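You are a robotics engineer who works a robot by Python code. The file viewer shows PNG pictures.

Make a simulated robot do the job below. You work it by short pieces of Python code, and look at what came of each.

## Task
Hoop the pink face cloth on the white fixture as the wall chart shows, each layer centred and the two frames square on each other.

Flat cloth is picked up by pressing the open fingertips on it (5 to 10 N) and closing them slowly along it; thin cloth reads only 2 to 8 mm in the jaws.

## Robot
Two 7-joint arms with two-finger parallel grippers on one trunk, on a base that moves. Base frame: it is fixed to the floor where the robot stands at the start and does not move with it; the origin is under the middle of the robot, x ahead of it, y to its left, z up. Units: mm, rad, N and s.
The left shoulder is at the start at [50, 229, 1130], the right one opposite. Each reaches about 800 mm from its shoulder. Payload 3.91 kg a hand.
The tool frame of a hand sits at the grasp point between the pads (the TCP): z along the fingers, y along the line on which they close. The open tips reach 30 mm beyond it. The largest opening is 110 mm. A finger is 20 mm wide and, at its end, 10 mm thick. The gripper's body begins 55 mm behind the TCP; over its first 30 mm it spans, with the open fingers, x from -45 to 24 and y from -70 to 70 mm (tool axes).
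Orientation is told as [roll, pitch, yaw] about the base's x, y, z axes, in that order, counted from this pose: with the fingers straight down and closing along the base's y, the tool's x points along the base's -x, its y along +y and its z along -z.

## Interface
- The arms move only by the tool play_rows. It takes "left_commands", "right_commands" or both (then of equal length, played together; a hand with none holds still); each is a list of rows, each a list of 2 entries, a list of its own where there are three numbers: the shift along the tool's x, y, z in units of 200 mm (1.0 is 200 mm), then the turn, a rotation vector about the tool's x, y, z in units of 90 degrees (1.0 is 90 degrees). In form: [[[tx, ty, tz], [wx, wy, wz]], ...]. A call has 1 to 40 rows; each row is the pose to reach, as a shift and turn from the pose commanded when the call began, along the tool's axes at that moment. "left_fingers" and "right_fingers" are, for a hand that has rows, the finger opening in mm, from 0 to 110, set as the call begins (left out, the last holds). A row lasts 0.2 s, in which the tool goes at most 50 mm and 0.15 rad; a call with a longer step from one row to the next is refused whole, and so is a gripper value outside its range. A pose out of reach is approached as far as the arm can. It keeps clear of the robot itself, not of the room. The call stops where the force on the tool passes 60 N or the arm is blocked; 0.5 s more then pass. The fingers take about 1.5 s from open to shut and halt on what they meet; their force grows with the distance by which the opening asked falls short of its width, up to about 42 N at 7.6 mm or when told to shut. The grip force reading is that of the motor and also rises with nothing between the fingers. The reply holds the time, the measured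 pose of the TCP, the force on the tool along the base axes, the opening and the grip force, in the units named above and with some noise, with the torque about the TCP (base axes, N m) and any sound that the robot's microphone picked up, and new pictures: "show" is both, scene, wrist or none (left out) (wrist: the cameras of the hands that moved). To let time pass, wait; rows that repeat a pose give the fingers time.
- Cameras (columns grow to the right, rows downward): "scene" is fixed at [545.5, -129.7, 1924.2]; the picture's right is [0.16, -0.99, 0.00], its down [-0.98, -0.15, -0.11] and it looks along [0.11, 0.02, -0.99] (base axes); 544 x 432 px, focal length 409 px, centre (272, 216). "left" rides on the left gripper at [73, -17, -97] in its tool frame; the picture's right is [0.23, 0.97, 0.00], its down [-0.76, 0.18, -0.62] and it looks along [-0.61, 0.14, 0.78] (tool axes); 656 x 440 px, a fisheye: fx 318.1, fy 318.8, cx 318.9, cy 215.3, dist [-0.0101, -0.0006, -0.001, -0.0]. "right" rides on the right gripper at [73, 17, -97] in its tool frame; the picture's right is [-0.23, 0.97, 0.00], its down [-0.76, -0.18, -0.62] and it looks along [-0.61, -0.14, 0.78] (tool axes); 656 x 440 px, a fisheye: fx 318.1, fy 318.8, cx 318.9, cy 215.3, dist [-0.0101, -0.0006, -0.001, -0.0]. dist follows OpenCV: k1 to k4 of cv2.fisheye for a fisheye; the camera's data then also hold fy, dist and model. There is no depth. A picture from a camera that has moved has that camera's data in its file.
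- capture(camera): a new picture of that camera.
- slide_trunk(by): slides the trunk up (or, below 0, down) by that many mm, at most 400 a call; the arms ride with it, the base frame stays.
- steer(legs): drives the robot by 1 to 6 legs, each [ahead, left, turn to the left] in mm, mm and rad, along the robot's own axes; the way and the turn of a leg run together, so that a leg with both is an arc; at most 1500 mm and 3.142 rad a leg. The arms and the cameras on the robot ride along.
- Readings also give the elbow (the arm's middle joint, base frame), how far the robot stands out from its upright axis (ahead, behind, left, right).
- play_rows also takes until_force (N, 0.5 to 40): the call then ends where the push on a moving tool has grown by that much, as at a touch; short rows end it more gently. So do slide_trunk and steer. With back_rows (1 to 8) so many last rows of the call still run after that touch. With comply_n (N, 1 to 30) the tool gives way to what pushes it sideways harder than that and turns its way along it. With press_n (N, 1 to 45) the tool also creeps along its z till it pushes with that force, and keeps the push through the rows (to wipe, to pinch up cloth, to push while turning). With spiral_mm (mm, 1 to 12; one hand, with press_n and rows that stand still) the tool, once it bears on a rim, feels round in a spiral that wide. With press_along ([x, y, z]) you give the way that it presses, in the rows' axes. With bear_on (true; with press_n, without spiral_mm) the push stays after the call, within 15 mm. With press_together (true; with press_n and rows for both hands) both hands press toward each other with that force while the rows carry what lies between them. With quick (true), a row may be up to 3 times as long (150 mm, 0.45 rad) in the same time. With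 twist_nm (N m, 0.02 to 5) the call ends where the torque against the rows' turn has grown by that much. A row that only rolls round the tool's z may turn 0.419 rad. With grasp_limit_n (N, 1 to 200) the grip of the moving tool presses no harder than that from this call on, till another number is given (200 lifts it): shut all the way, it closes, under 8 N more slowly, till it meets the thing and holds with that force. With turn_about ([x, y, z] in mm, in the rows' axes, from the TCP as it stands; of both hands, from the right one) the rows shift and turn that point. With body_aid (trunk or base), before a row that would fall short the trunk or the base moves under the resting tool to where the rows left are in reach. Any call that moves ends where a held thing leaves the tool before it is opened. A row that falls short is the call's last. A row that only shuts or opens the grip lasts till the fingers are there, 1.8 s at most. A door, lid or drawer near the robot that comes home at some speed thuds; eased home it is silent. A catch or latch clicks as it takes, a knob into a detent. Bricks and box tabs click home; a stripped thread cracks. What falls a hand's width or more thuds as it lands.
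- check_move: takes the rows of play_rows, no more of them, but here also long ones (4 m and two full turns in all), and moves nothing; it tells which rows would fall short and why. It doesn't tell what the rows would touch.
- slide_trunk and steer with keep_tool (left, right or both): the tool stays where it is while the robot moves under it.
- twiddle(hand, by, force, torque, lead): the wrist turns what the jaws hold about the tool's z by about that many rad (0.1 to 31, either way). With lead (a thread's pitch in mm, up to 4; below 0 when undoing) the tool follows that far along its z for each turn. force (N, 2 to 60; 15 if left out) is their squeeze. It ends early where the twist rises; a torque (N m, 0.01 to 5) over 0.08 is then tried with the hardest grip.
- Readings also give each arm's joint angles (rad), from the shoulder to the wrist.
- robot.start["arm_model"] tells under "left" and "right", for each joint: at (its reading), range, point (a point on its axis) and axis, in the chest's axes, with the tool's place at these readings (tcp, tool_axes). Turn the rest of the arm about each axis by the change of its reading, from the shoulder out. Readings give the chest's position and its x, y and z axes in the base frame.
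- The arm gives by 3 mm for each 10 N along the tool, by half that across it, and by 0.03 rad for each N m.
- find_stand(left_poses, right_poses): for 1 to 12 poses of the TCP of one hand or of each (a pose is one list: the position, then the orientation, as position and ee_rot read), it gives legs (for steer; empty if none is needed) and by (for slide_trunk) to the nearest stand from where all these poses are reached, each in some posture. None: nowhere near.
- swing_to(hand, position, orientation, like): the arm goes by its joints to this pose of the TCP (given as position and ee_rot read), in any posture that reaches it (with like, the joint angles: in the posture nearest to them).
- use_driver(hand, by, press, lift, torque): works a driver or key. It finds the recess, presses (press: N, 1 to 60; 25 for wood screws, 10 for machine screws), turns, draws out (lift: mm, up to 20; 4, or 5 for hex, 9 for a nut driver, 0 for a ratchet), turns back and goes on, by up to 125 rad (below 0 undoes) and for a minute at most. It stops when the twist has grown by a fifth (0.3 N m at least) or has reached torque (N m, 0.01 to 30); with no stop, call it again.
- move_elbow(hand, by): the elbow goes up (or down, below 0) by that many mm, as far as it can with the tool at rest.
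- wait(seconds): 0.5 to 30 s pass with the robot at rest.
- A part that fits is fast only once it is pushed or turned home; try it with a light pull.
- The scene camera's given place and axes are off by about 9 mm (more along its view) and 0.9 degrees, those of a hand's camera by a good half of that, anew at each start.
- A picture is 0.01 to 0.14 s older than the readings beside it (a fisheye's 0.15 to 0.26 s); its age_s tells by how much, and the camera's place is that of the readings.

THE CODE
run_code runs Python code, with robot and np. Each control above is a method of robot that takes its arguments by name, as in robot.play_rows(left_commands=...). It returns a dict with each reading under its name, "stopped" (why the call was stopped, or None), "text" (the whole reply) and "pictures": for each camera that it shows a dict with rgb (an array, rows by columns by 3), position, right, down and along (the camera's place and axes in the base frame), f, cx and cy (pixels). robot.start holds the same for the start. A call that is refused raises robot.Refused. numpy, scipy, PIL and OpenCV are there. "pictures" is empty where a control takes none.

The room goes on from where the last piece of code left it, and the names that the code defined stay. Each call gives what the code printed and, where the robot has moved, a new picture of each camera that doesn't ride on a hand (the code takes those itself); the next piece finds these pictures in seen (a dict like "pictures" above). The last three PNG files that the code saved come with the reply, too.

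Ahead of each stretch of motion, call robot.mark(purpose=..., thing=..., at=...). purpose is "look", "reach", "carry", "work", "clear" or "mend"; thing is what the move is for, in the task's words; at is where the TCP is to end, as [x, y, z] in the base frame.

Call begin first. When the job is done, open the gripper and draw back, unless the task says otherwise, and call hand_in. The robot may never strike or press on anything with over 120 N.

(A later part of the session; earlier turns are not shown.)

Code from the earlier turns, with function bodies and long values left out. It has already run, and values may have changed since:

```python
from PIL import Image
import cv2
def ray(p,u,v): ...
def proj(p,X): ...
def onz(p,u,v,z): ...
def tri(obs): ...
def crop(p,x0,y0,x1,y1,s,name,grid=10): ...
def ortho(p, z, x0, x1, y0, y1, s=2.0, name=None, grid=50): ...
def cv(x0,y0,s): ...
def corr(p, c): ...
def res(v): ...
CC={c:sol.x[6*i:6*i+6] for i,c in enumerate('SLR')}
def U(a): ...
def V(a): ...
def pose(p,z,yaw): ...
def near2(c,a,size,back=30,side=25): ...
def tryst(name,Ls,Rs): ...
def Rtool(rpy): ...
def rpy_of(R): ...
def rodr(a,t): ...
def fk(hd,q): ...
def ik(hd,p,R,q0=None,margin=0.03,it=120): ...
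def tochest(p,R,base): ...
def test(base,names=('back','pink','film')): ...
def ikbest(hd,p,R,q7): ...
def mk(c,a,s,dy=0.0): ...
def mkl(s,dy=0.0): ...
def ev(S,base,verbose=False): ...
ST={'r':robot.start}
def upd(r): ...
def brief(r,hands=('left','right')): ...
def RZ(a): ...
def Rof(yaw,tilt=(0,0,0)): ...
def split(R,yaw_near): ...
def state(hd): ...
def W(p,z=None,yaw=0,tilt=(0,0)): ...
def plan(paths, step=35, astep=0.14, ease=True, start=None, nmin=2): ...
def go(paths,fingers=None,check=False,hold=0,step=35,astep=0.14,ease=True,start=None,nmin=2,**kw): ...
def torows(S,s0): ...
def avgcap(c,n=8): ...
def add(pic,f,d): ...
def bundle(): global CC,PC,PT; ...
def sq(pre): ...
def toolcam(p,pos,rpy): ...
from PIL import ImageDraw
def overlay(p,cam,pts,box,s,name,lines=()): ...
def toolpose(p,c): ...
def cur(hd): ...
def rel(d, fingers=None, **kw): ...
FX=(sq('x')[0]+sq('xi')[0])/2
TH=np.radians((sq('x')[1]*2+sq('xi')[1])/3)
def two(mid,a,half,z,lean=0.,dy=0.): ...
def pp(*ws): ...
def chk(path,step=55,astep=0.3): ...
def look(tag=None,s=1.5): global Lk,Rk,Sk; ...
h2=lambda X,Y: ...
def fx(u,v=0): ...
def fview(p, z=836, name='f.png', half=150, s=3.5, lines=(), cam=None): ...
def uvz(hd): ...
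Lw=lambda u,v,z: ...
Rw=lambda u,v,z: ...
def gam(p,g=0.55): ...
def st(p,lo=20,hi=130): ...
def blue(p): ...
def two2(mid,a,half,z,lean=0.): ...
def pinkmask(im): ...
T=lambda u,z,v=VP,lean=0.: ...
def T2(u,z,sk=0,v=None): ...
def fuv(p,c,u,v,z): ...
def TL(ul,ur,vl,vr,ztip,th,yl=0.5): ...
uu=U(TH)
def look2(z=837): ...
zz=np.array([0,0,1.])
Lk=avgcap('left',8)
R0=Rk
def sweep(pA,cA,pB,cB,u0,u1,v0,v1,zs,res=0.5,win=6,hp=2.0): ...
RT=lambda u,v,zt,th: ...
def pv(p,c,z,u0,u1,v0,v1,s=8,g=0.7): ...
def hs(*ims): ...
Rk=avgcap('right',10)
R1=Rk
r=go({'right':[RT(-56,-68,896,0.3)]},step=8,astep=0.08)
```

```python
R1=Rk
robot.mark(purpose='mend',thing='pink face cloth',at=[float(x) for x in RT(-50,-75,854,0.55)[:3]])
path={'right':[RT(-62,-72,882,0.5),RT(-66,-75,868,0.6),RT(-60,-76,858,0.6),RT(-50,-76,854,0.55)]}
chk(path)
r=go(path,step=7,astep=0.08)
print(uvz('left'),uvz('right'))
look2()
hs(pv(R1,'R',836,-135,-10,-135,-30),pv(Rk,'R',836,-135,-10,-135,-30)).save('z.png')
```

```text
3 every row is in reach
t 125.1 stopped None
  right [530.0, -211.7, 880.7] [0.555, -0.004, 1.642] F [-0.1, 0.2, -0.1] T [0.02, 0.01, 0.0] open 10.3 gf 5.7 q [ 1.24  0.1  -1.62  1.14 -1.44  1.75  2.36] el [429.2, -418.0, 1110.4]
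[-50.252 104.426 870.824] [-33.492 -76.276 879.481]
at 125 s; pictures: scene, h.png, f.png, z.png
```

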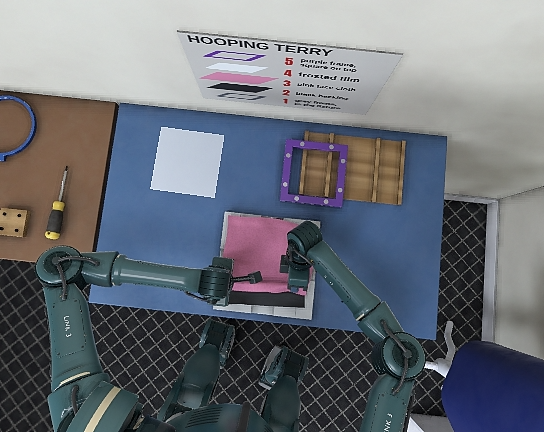

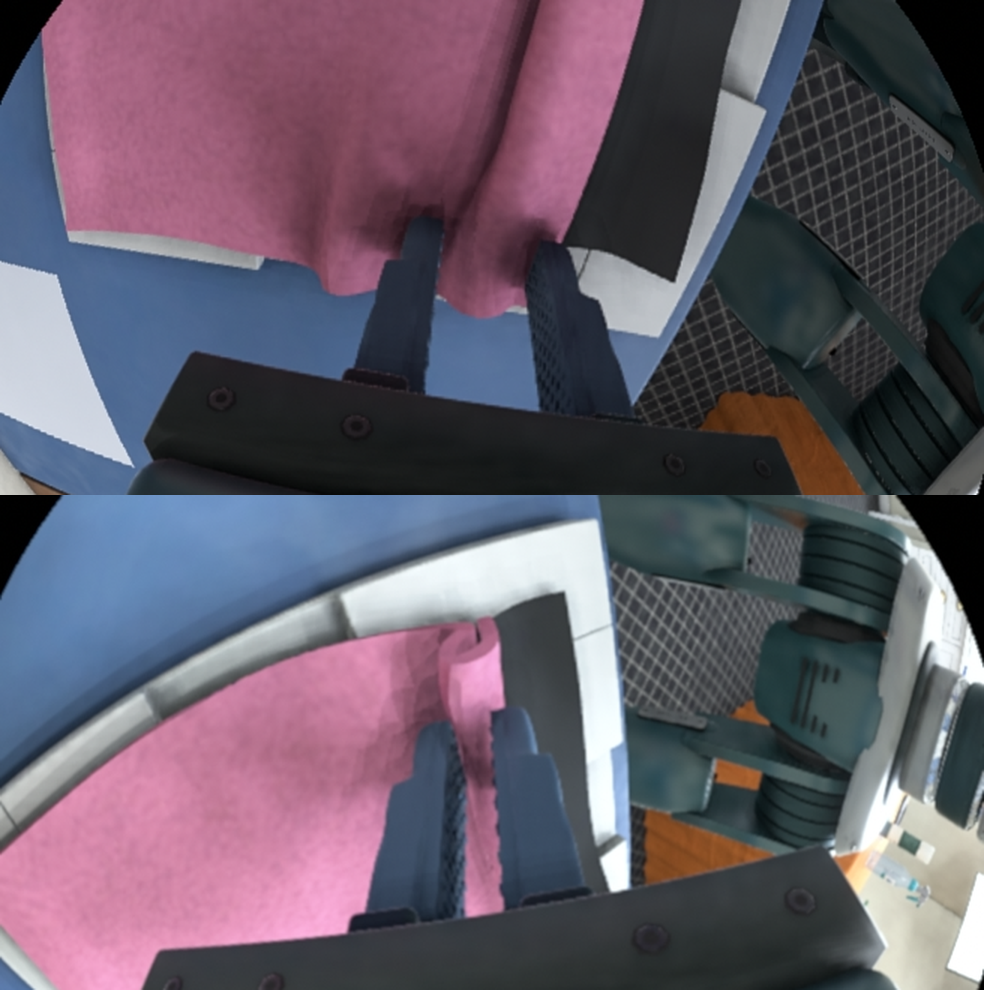

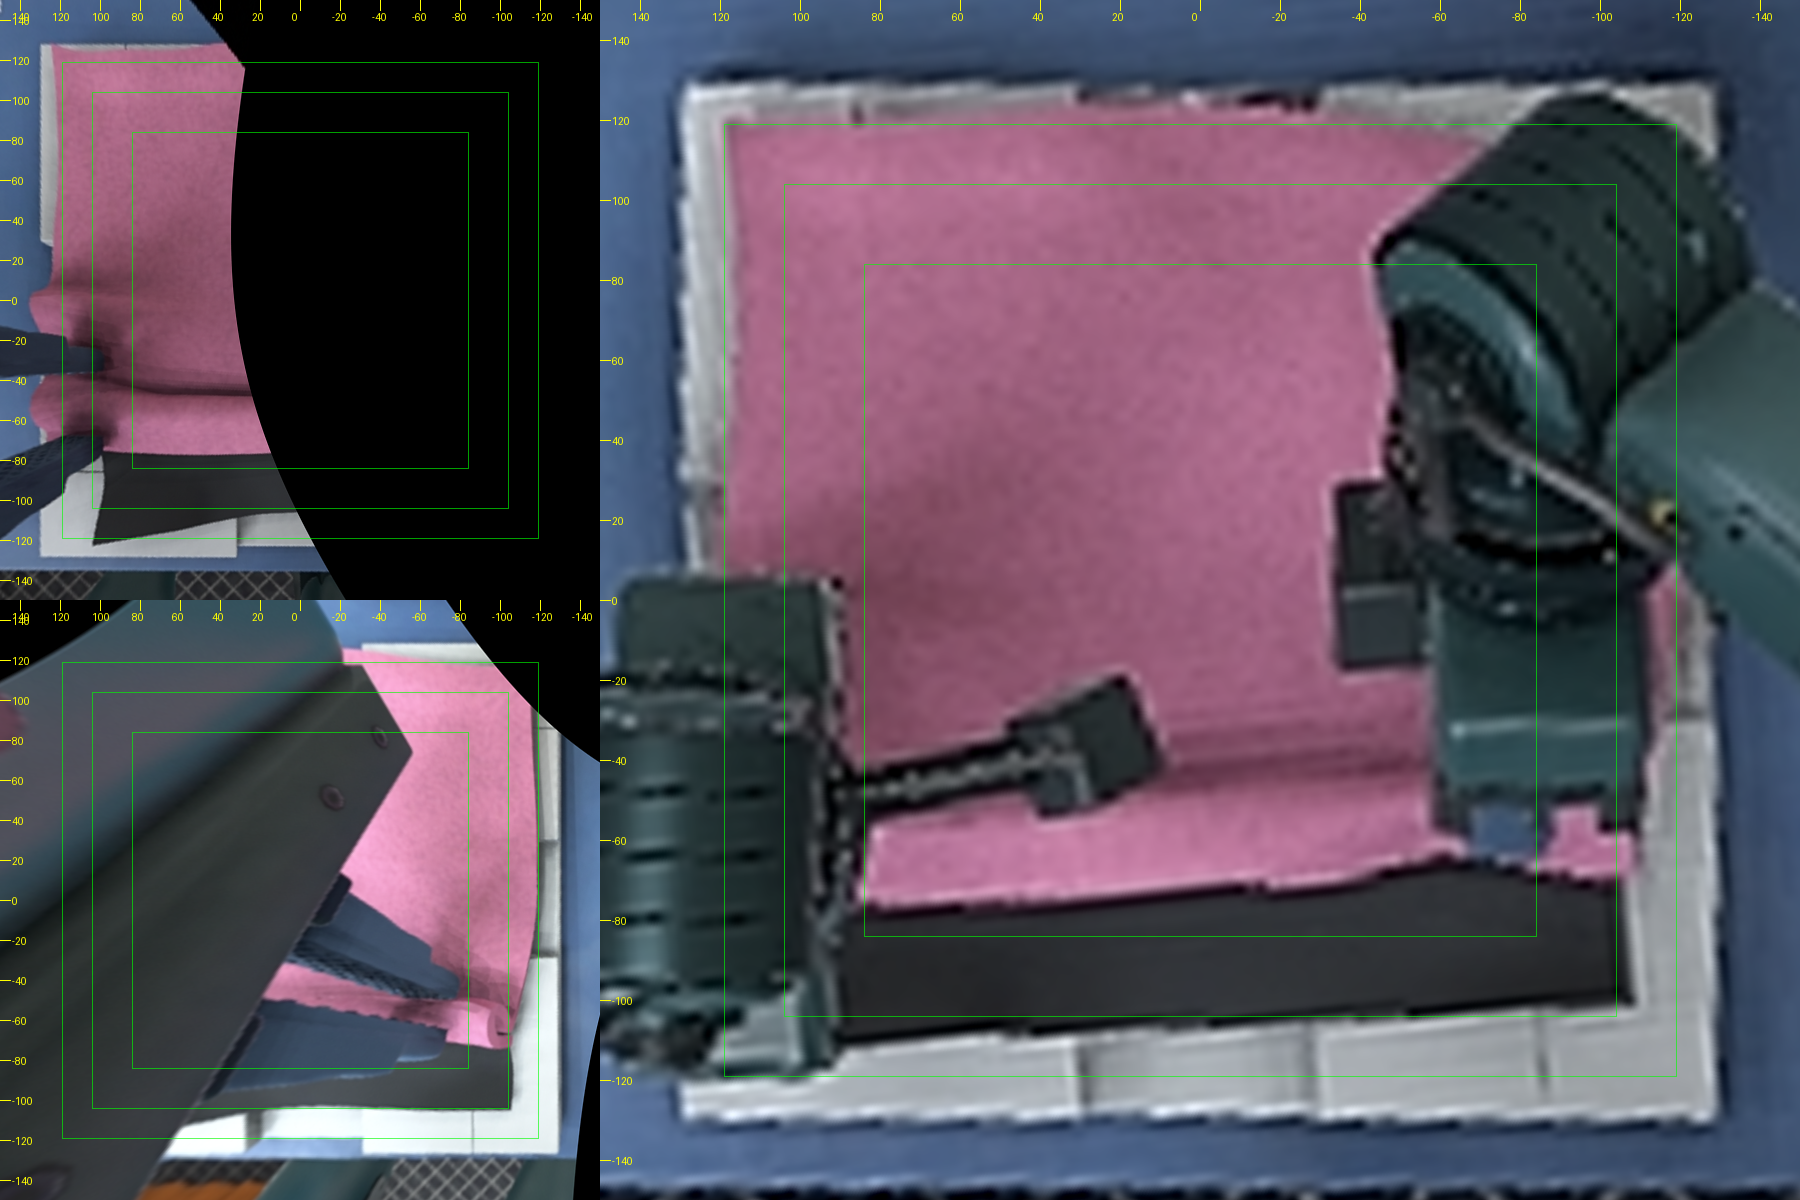

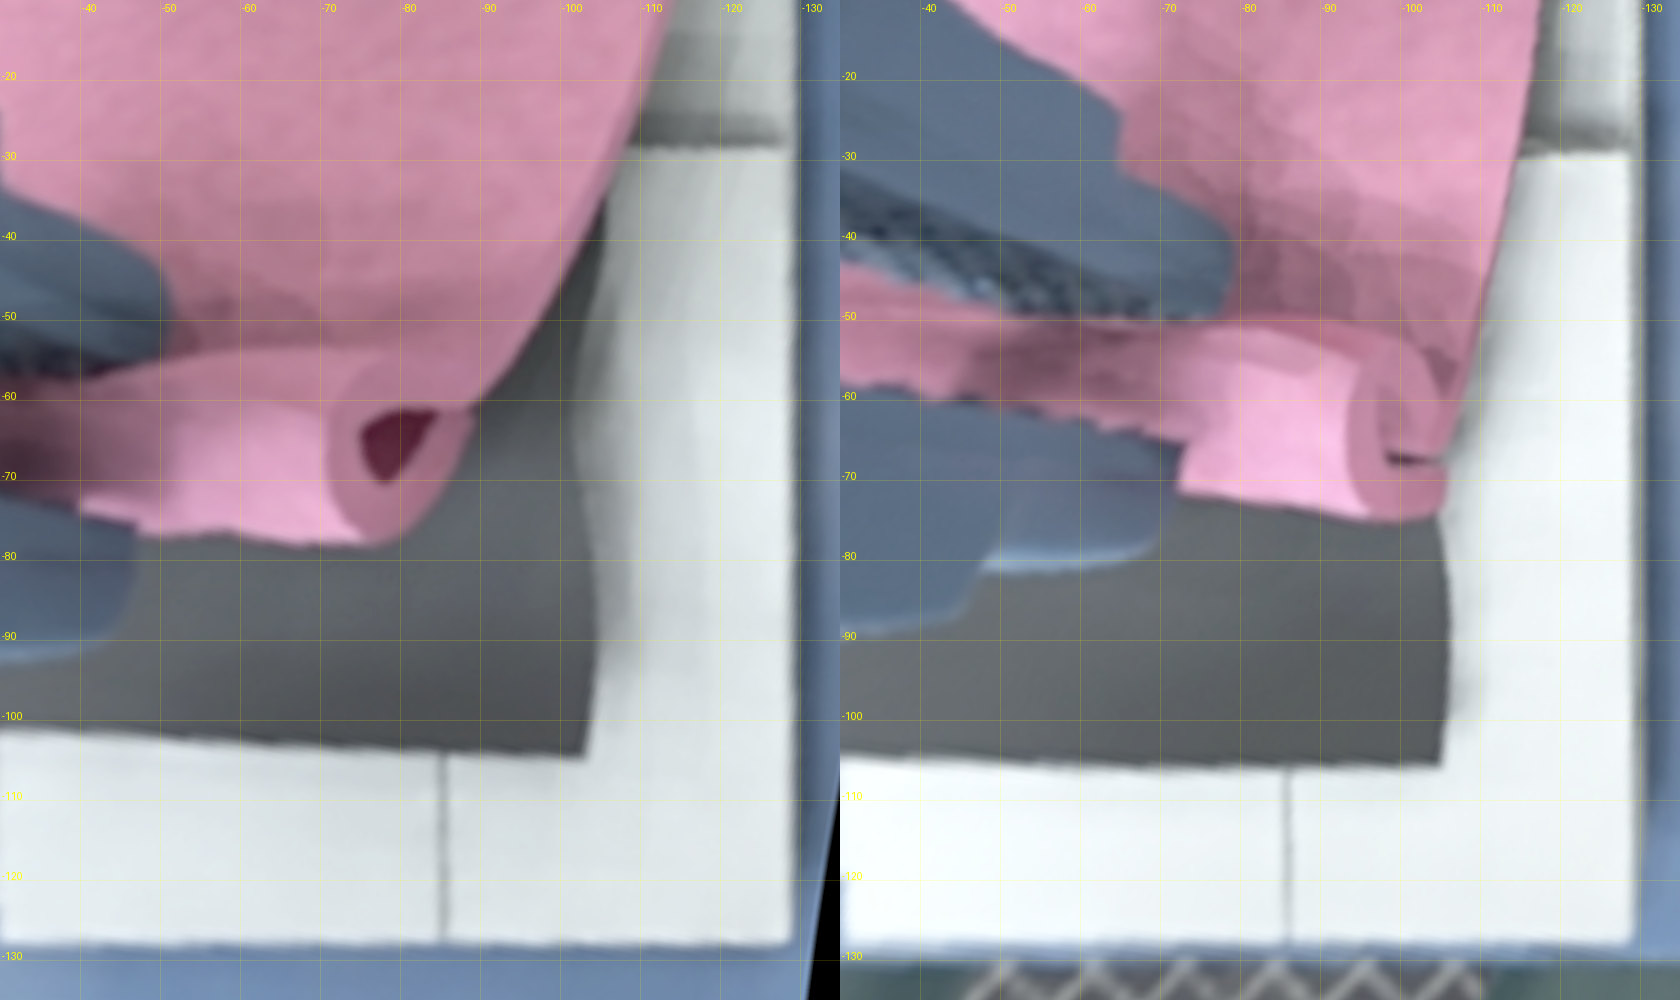

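```python
R1=Rk
robot.mark(purpose='mend',thing='pink face cloth',at=[float(x) for x in RT(-65,-78,847,0.15)[:3]])
path={'right':[RT(-58,-77,851,0.45),RT(-64,-78,849,0.3),RT(-65,-78,847,0.15)]}
r=go(path,step=6,astep=0.08)
print(uvz('left'),uvz('right'))
look2()
hs(pv(R1,'R',836,-135,-10,-135,-30),pv(Rk,'R',836,-135,-10,-135,-30)).save('z.png')
```

```text
t 126.8 stopped None
  right [502.3, -214.1, 878.3] [0.141, 0.002, 1.639] F [-0.2, 0.0, -0.4] T [-0.01, 0.01, 0.02] open 10.3 gf 5.8 q [ 1.29  0.33 -1.69  1.7  -1.74  1.46  2.69] el [406.7, -481.3, 1125.4]
[-50.256 104.529 870.827] [-60.954 -77.413 878.31 ]
at 127 s; pictures: scene, h.png, f.png, z.png
```

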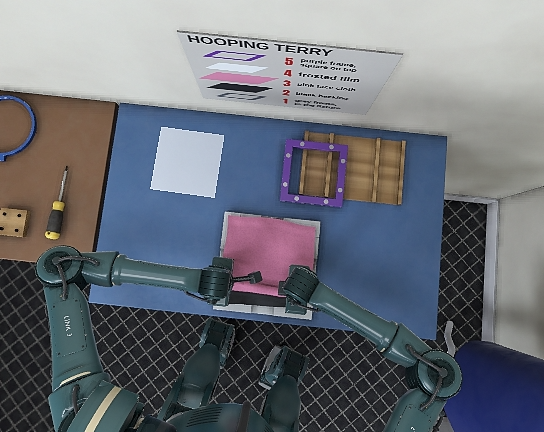

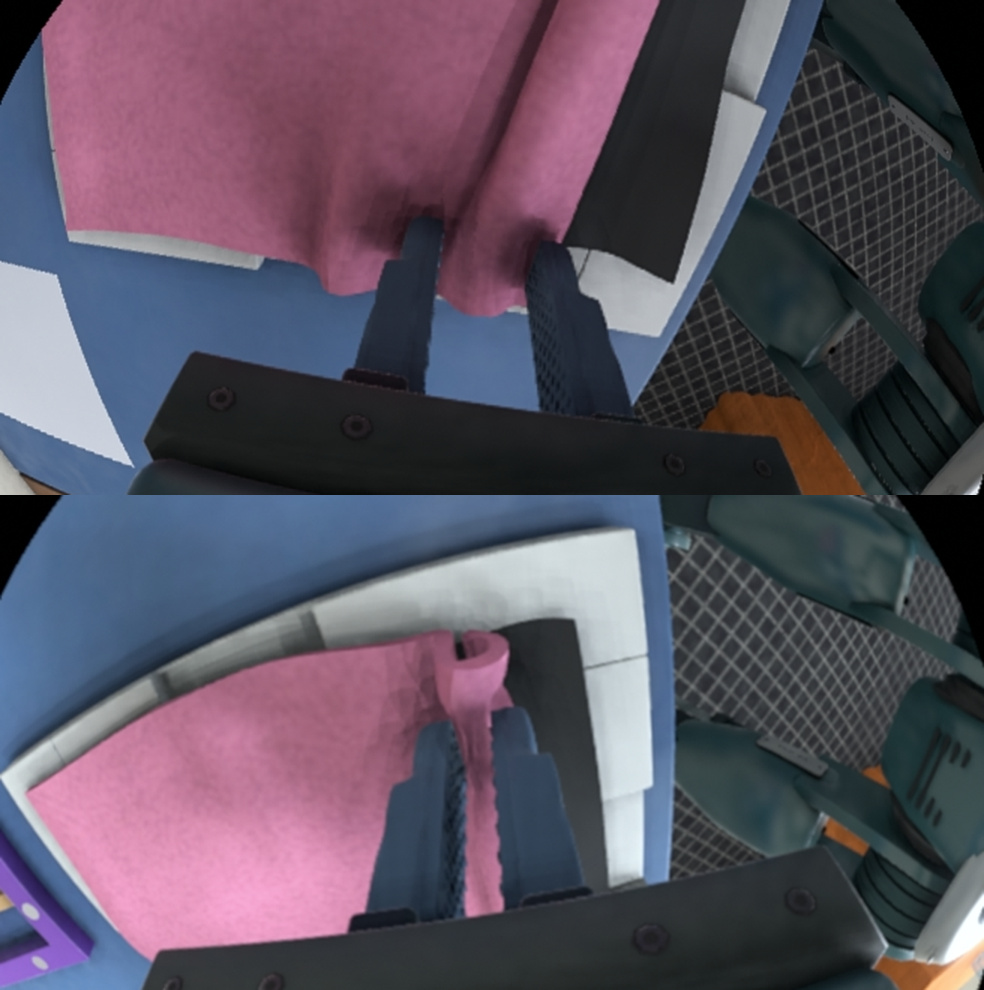

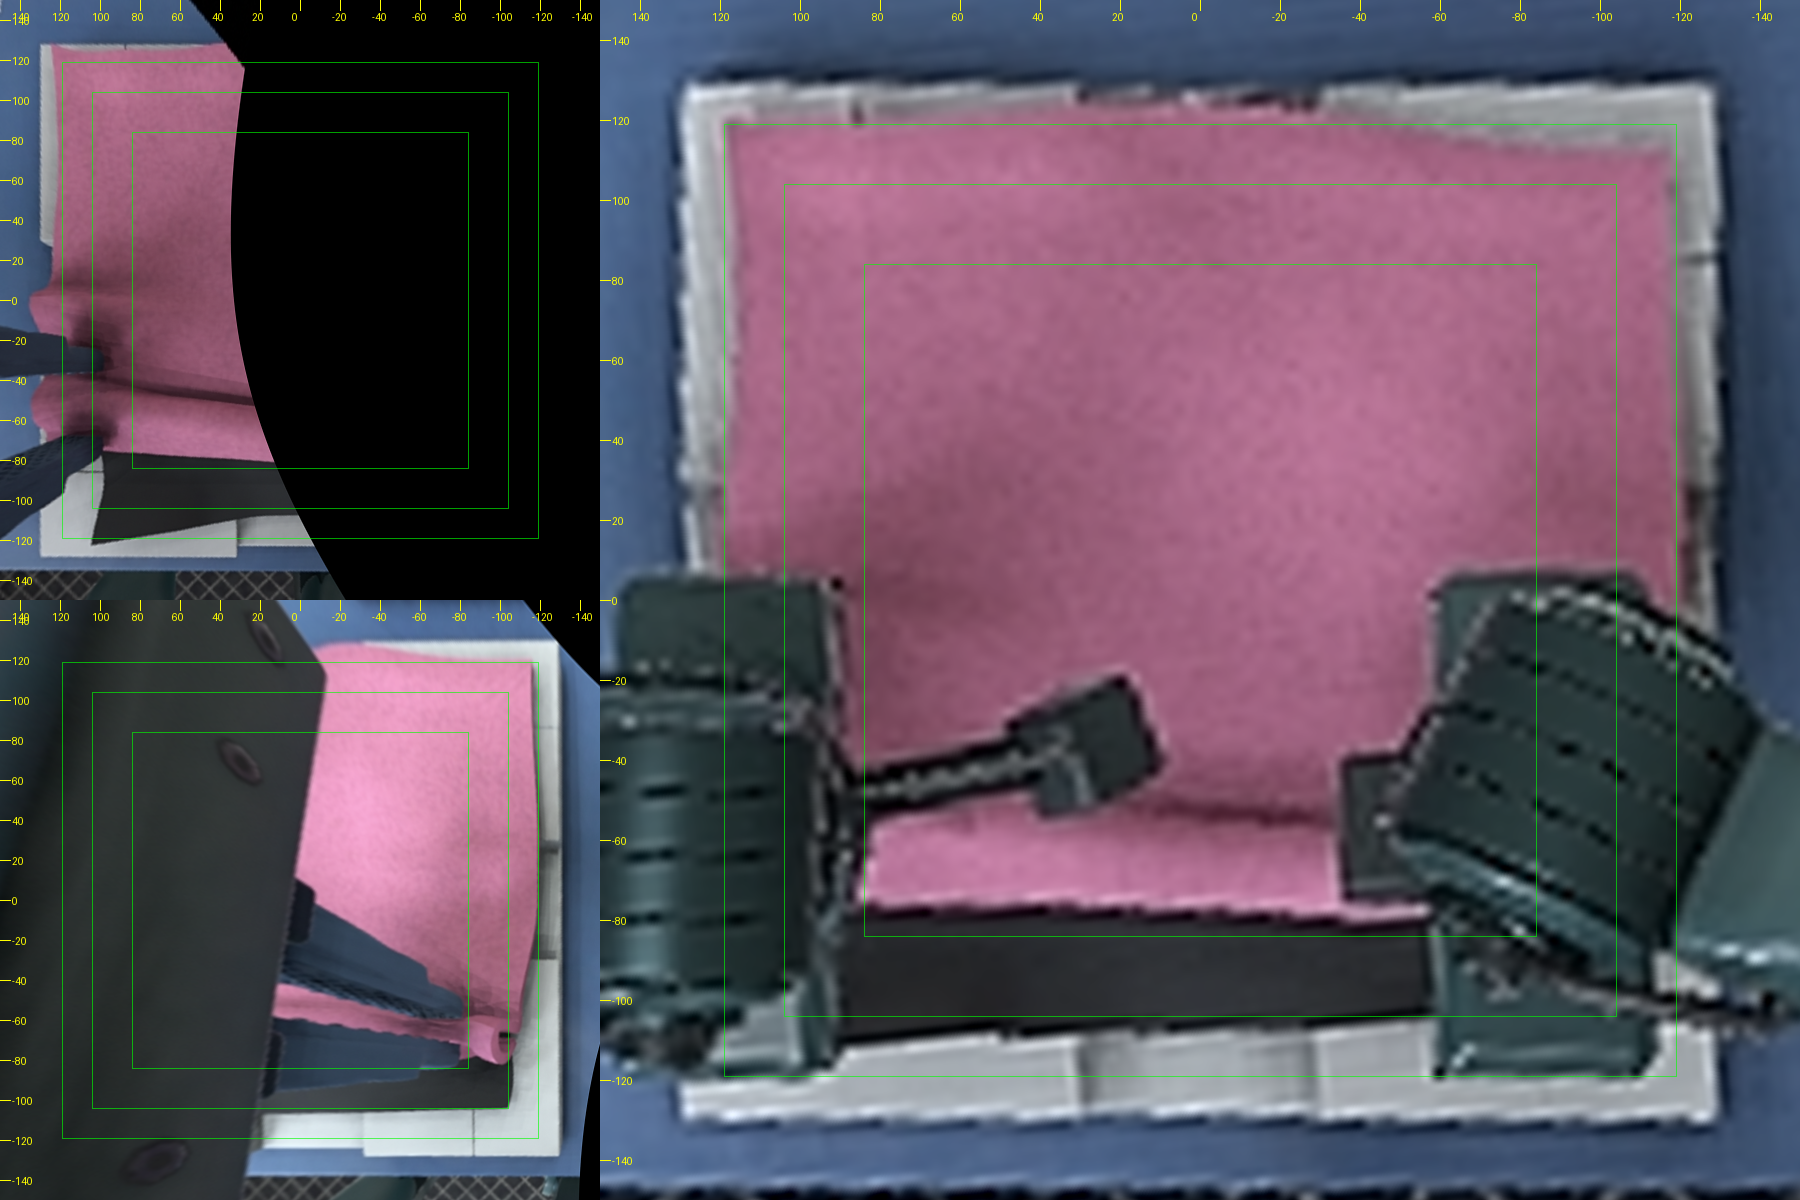

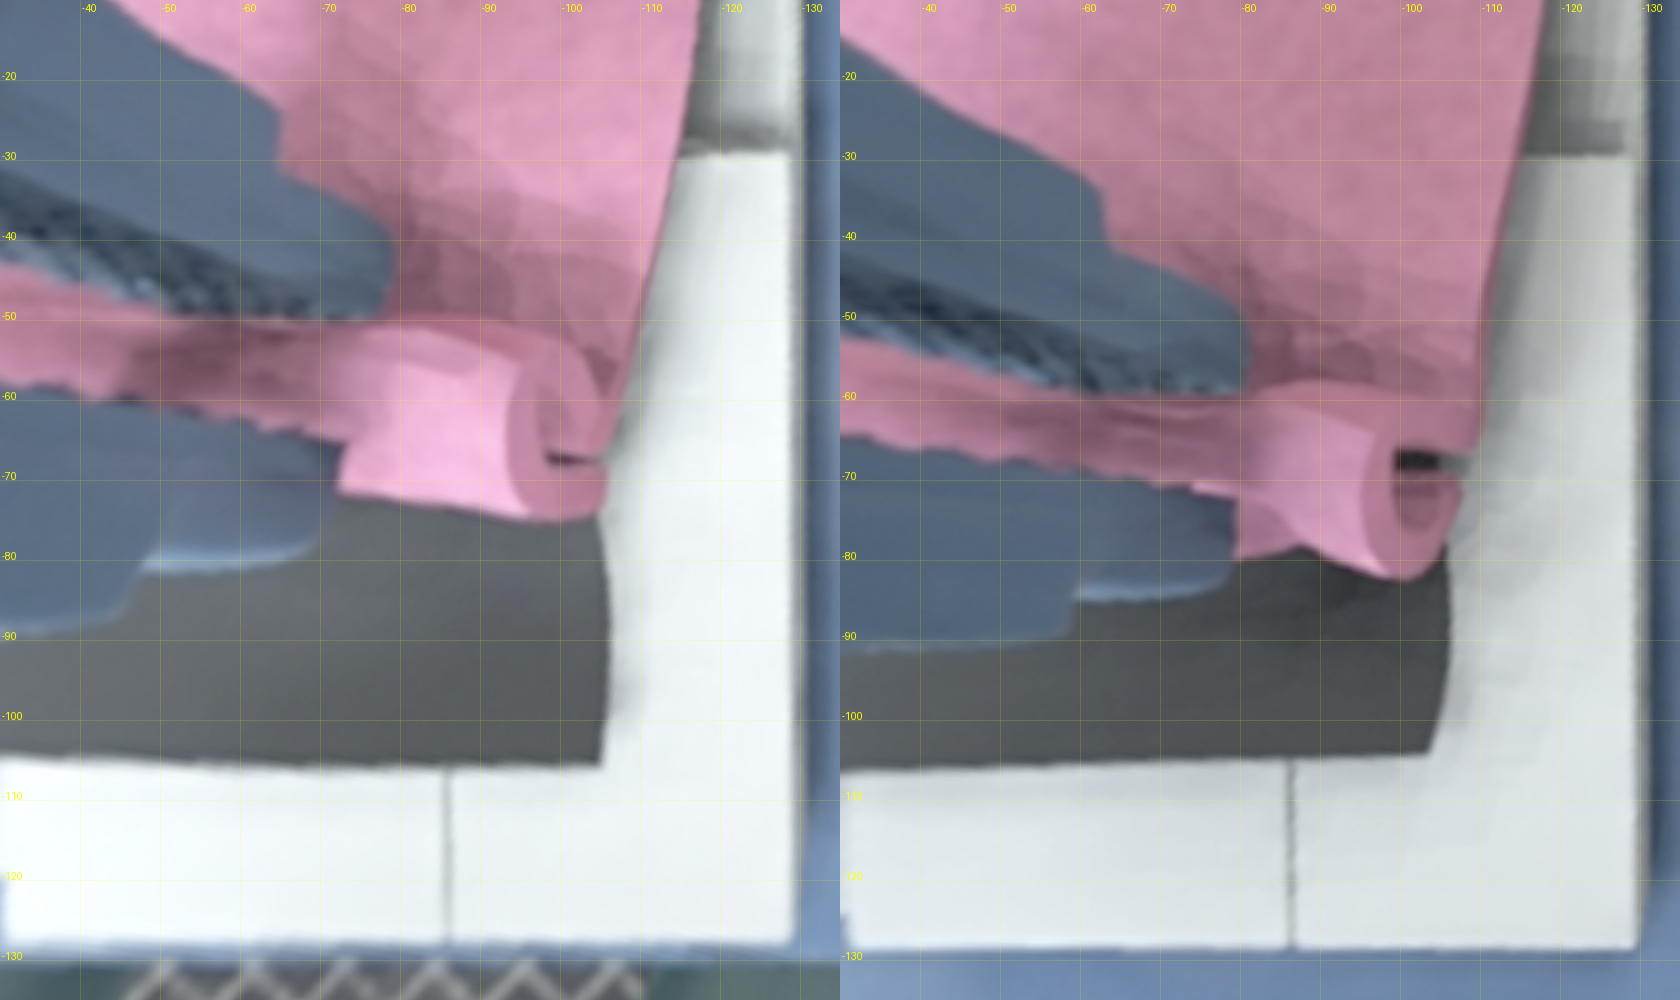

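```python
vv=V(TH)
robot.mark(purpose='work',thing='pink face cloth',at=[float(x) for x in np.r_[fx(-63,-78)[:2],871]])
L=[np.r_[uu*1.8*k+zz*0.3*k,vv*0.06*k] for k in (0.4,0.8,1,1,1,1)]
Rr=[np.r_[-uu*1.5*k-zz*5*k,-vv*0.05*k] for k in (0.4,0.8,1,1,1,1)]
r=rel({'left':L,'right':Rr},press_n=10)
def share(r,n=1):
    for hd in ('left','right'):
        F=np.array(r[hd+'_force']); Tq=np.array(r[hd+'_wrist_torque']); s=state(hd)
        Fm=np.array(r.get(hd+'_mean force',F)); tl=np.dot(s[4:6],vv[:2])
        Tv=Tq@vv; Tu=Tq@uu; rx=(-0.03*(Fm@uu)-Tv)/max(Fm[2],.5)*1000+30*tl
        ry=(Tu-0.03*(Fm@vv))/max(Fm[2],.5)*1000
        h=(r[hd+'_opening']+10)/2
        print(hd,uvz(hd).round(1),'tilt %.3f Fu %.1f Fz %.1f  cop u %.1f v %.1f (tips ±%.0f) far share %.2f'%(tl,Fm@uu,Fm[2],rx,ry,h,(rx+h)/2/h))
share(r)
look2()
```

```text
t 128.2 stopped None
  left [503.0, -33.0, 870.7] [0.057, -0.001, 1.631] F [-0.2, 0.6, 10.0] T [0.03, -0.03, 0.01] open 29.8 gf 0.1 q [ 1.09  0.78 -1.54  2.07 -1.96  1.46 -0.01] el [480.0, 262.0, 1100.3]
  right [500.4, -214.2, 870.9] [0.093, 0.001, 1.639] F [-0.6, -1.2, 9.7] T [-0.09, -0.04, -0.03] open 10.1 gf 5.7 q [ 1.28  0.34 -1.7   1.73 -1.8   1.43  2.73] el [403.4, -484.7, 1121.3]
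  left_mean force [-0.46, 0.03, 9.46]
  right_mean force [-0.93, -1.18, 11.83]
left [-48.5 103.7 870.4] tilt 0.057 Fu -0.5 Fz 9.5  cop u 6.5 v 2.8 (tips ±20) far share 0.66
right [-63.1 -77.2 870.8] tilt 0.092 Fu -1.0 Fz 11.8  cop u 8.2 v -5.0 (tips ±10) far share 0.91
at 128 s; pictures: scene, h.png, f.png
```

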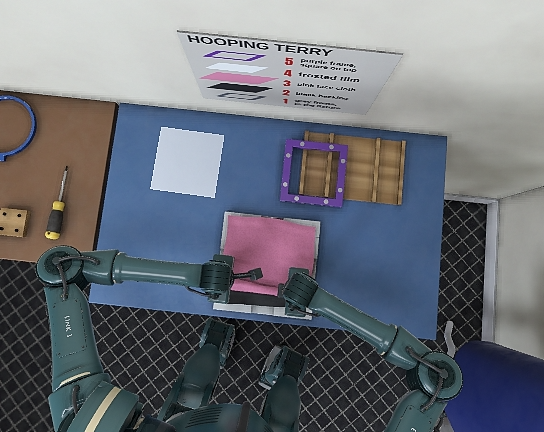

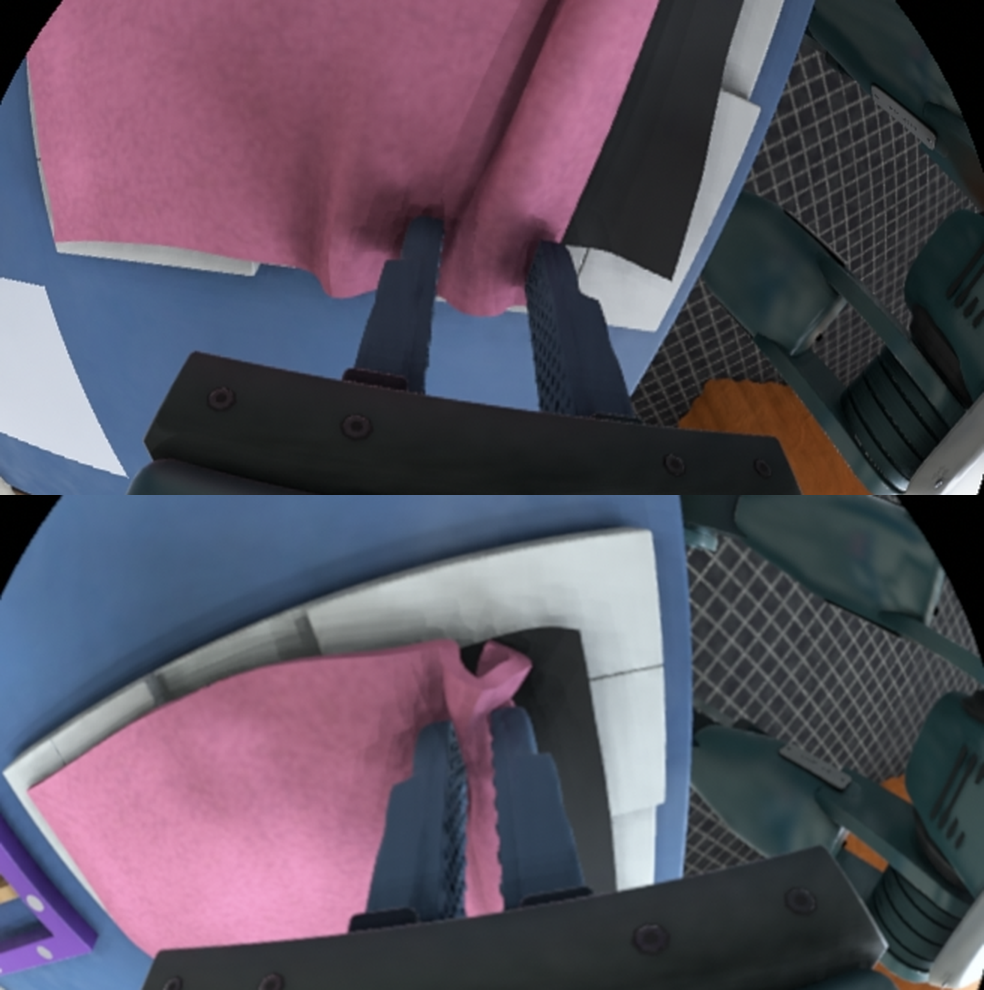

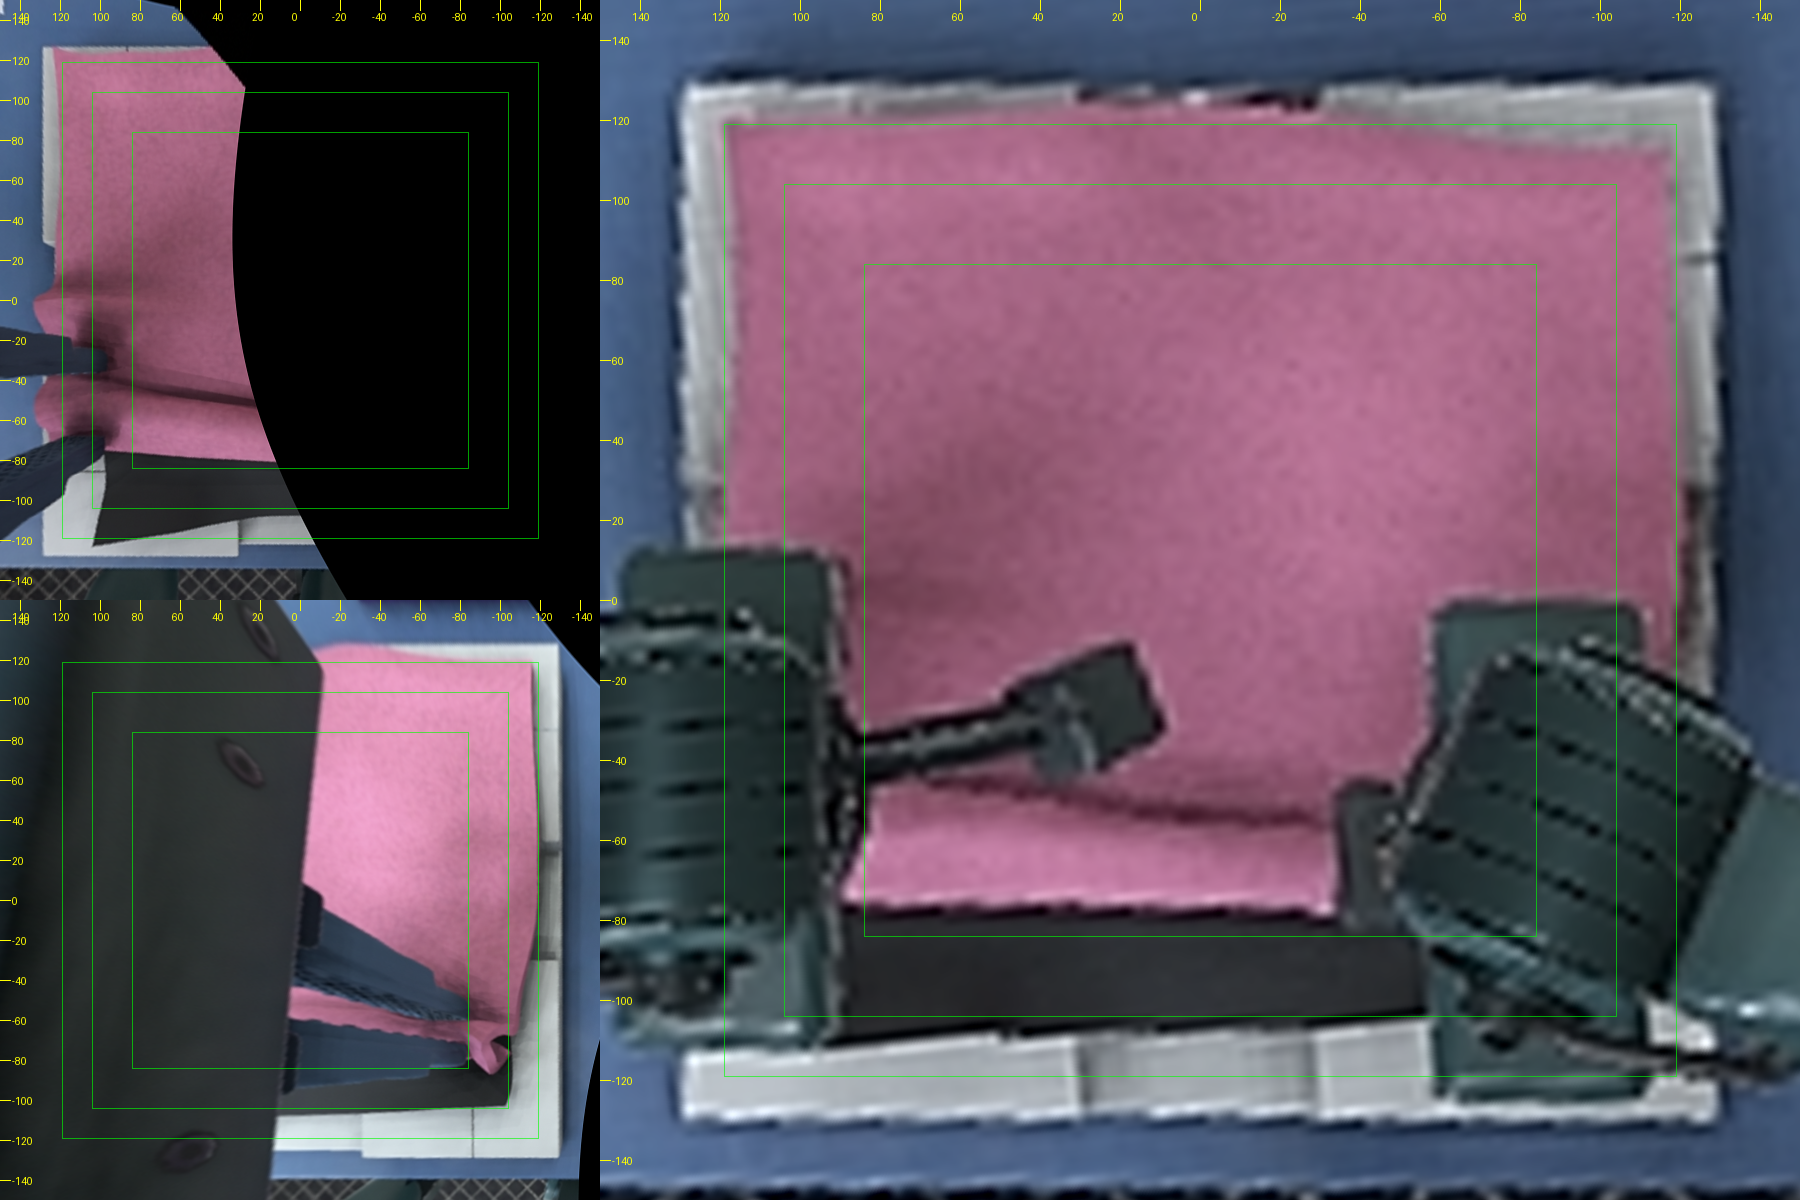

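```python
def spread(spec,press=10,ks=(0.6,1,1),**kw):
    # spec: hand -> (new opening, new tilt, shift of the far tip along u)
    dd={}; ff={}
    for hd,(op,tl,sh) in spec.items():
        s=state(hd); t0=np.dot(s[4:6],vv[:2]); o0=ST['r'][hd+'_opening']
        du=-(op-o0)/2+30*(tl-t0)+sh; dz=tl*(op+10)/2-t0*(o0+10)/2
        dd[hd]=[np.r_[(uu*du+zz*dz)*k,vv*(tl-t0)*k] for k in ks]; ff[hd]=op
    r=rel(dd,fingers=ff,press_n=press,**kw); share(r); return r
r=spread({'left':(44,0.047,0),'right':(28,0.033,0)})
look2()
```

```text
t 129.1 stopped None
  left [498.9, -32.2, 869.7] [0.045, 0.004, 1.634] F [2.5, -0.8, 8.8] T [-0.05, -0.16, 0.02] open 43.9 gf 0.2 q [ 1.09  0.79 -1.55  2.09 -1.98  1.46  0.01] el [474.5, 263.0, 1100.5]
  right [490.7, -216.0, 871.2] [0.027, 0.0, 1.637] F [1.6, 1.8, 8.0] T [0.02, -0.05, 0.0] open 28.4 gf 0.1 q [ 1.27  0.37 -1.72  1.82 -1.88  1.4   2.8 ] el [397.0, -491.5, 1117.5]
left [-53.1 104.2 869.7] tilt 0.046 Fu 2.4 Fz 8.8  cop u 10.8 v -3.6 (tips ±27) far share 0.70
right [-72.2 -77.8 870.6] tilt 0.027 Fu 1.7 Fz 8.0  cop u 0.8 v -4.3 (tips ±19) far share 0.52
at 129 s; pictures: scene, h.png, f.png
```

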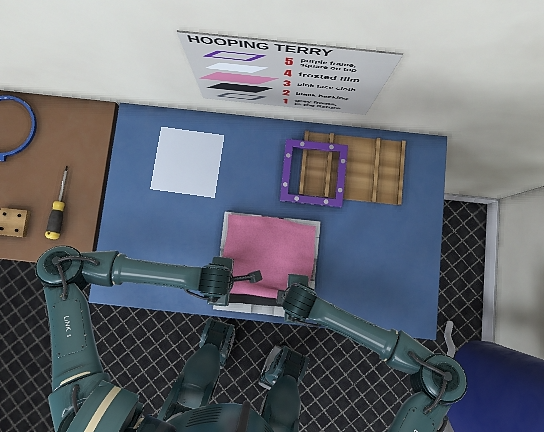

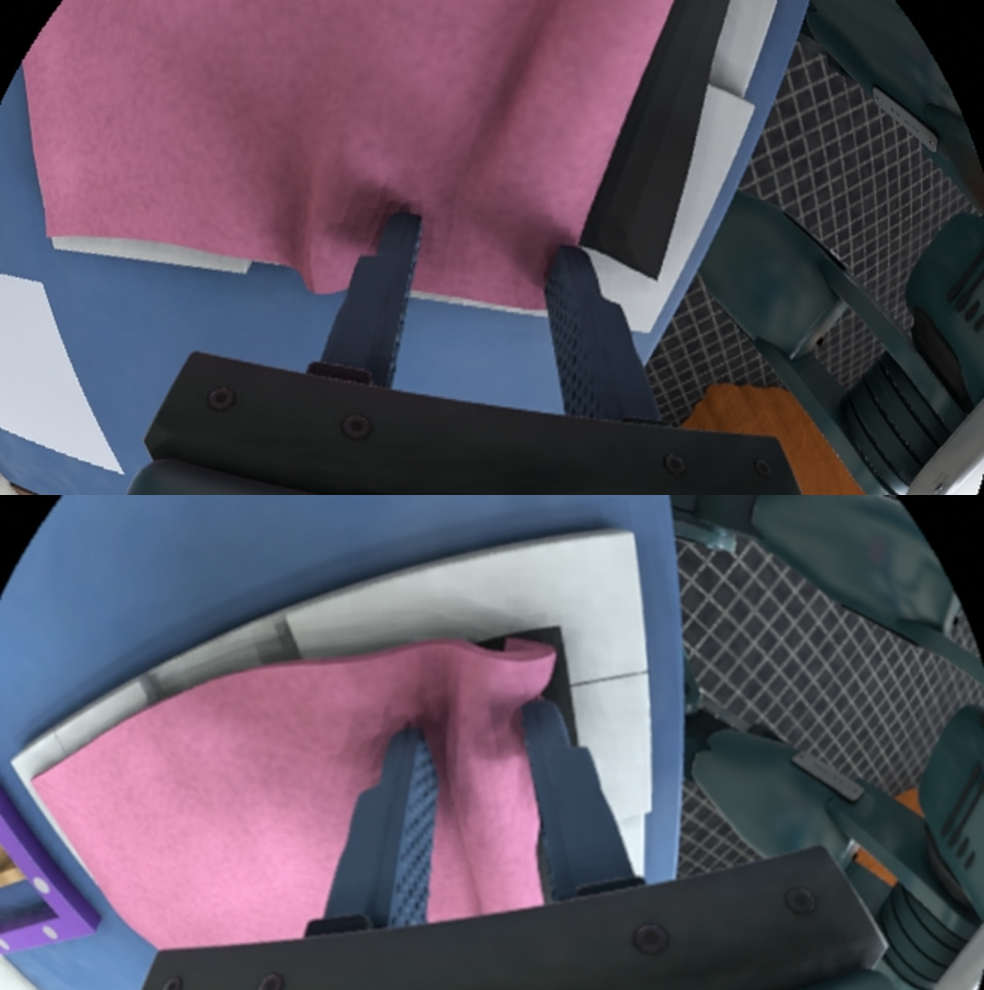

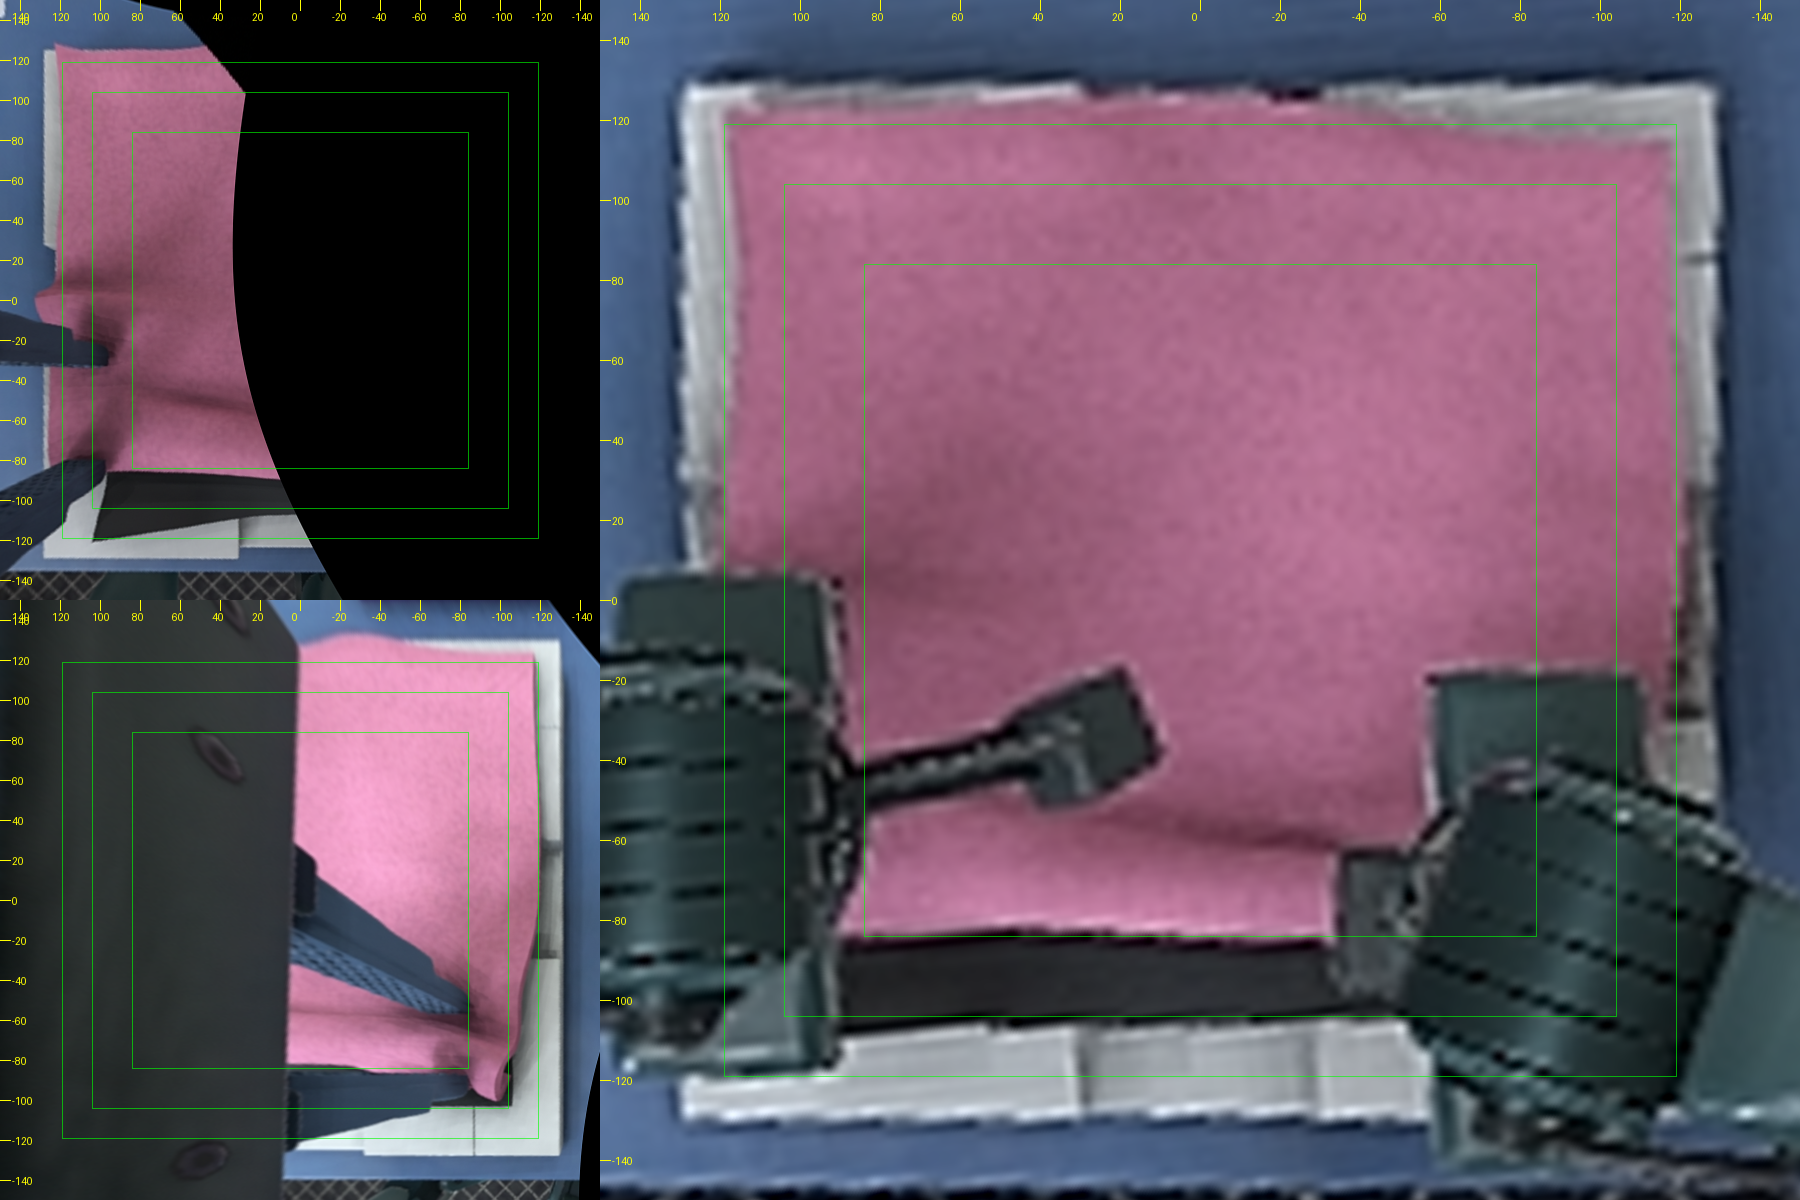

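```python
LT=lambda u,v,zt,th: TL(u,0,v,0,zt,th)[0]
robot.mark(purpose='mend',thing='pink face cloth',at=[float(x) for x in LT(-36,80,868,0.02)[:3]])
r=rel({'left':[zz*6,zz*18]})
r=go({'left':[LT(-46,96,868,0.03),LT(-36,80,868,0.02)]},fingers={'left':76},step=14)
print(uvz('left'),uvz('right'))
look2()
hs(pv(Lk,'L',838,-135,40,20,140,s=5),pv(Rk,'R',836,-135,-10,-135,-30,s=7)).save('z.png')
```

```text
t 130.0 stopped None
  left [495.3, -31.4, 885.0] [0.056, 0.0, 1.631] F [0.2, -0.1, 0.0] T [0.0, 0.01, -0.02] open 43.9 gf 0.1 q [ 1.11  0.8  -1.53  2.12 -1.94  1.49  0.02] el [475.0, 266.1, 1108.5]
t 131.2 stopped None
  left [517.5, -58.4, 898.9] [0.023, -0.001, 1.636] F [-0.5, 0.2, 0.2] T [-0.02, 0.0, 0.01] open 75.8 gf 0.1 q [ 1.15  0.7  -1.5   2.04 -1.92  1.53  0.03] el [494.6, 240.5, 1106.6]
[-35.539  77.525 899.429] [-72.052 -77.732 870.629]
at 131 s; pictures: scene, h.png, f.png, z.png
```

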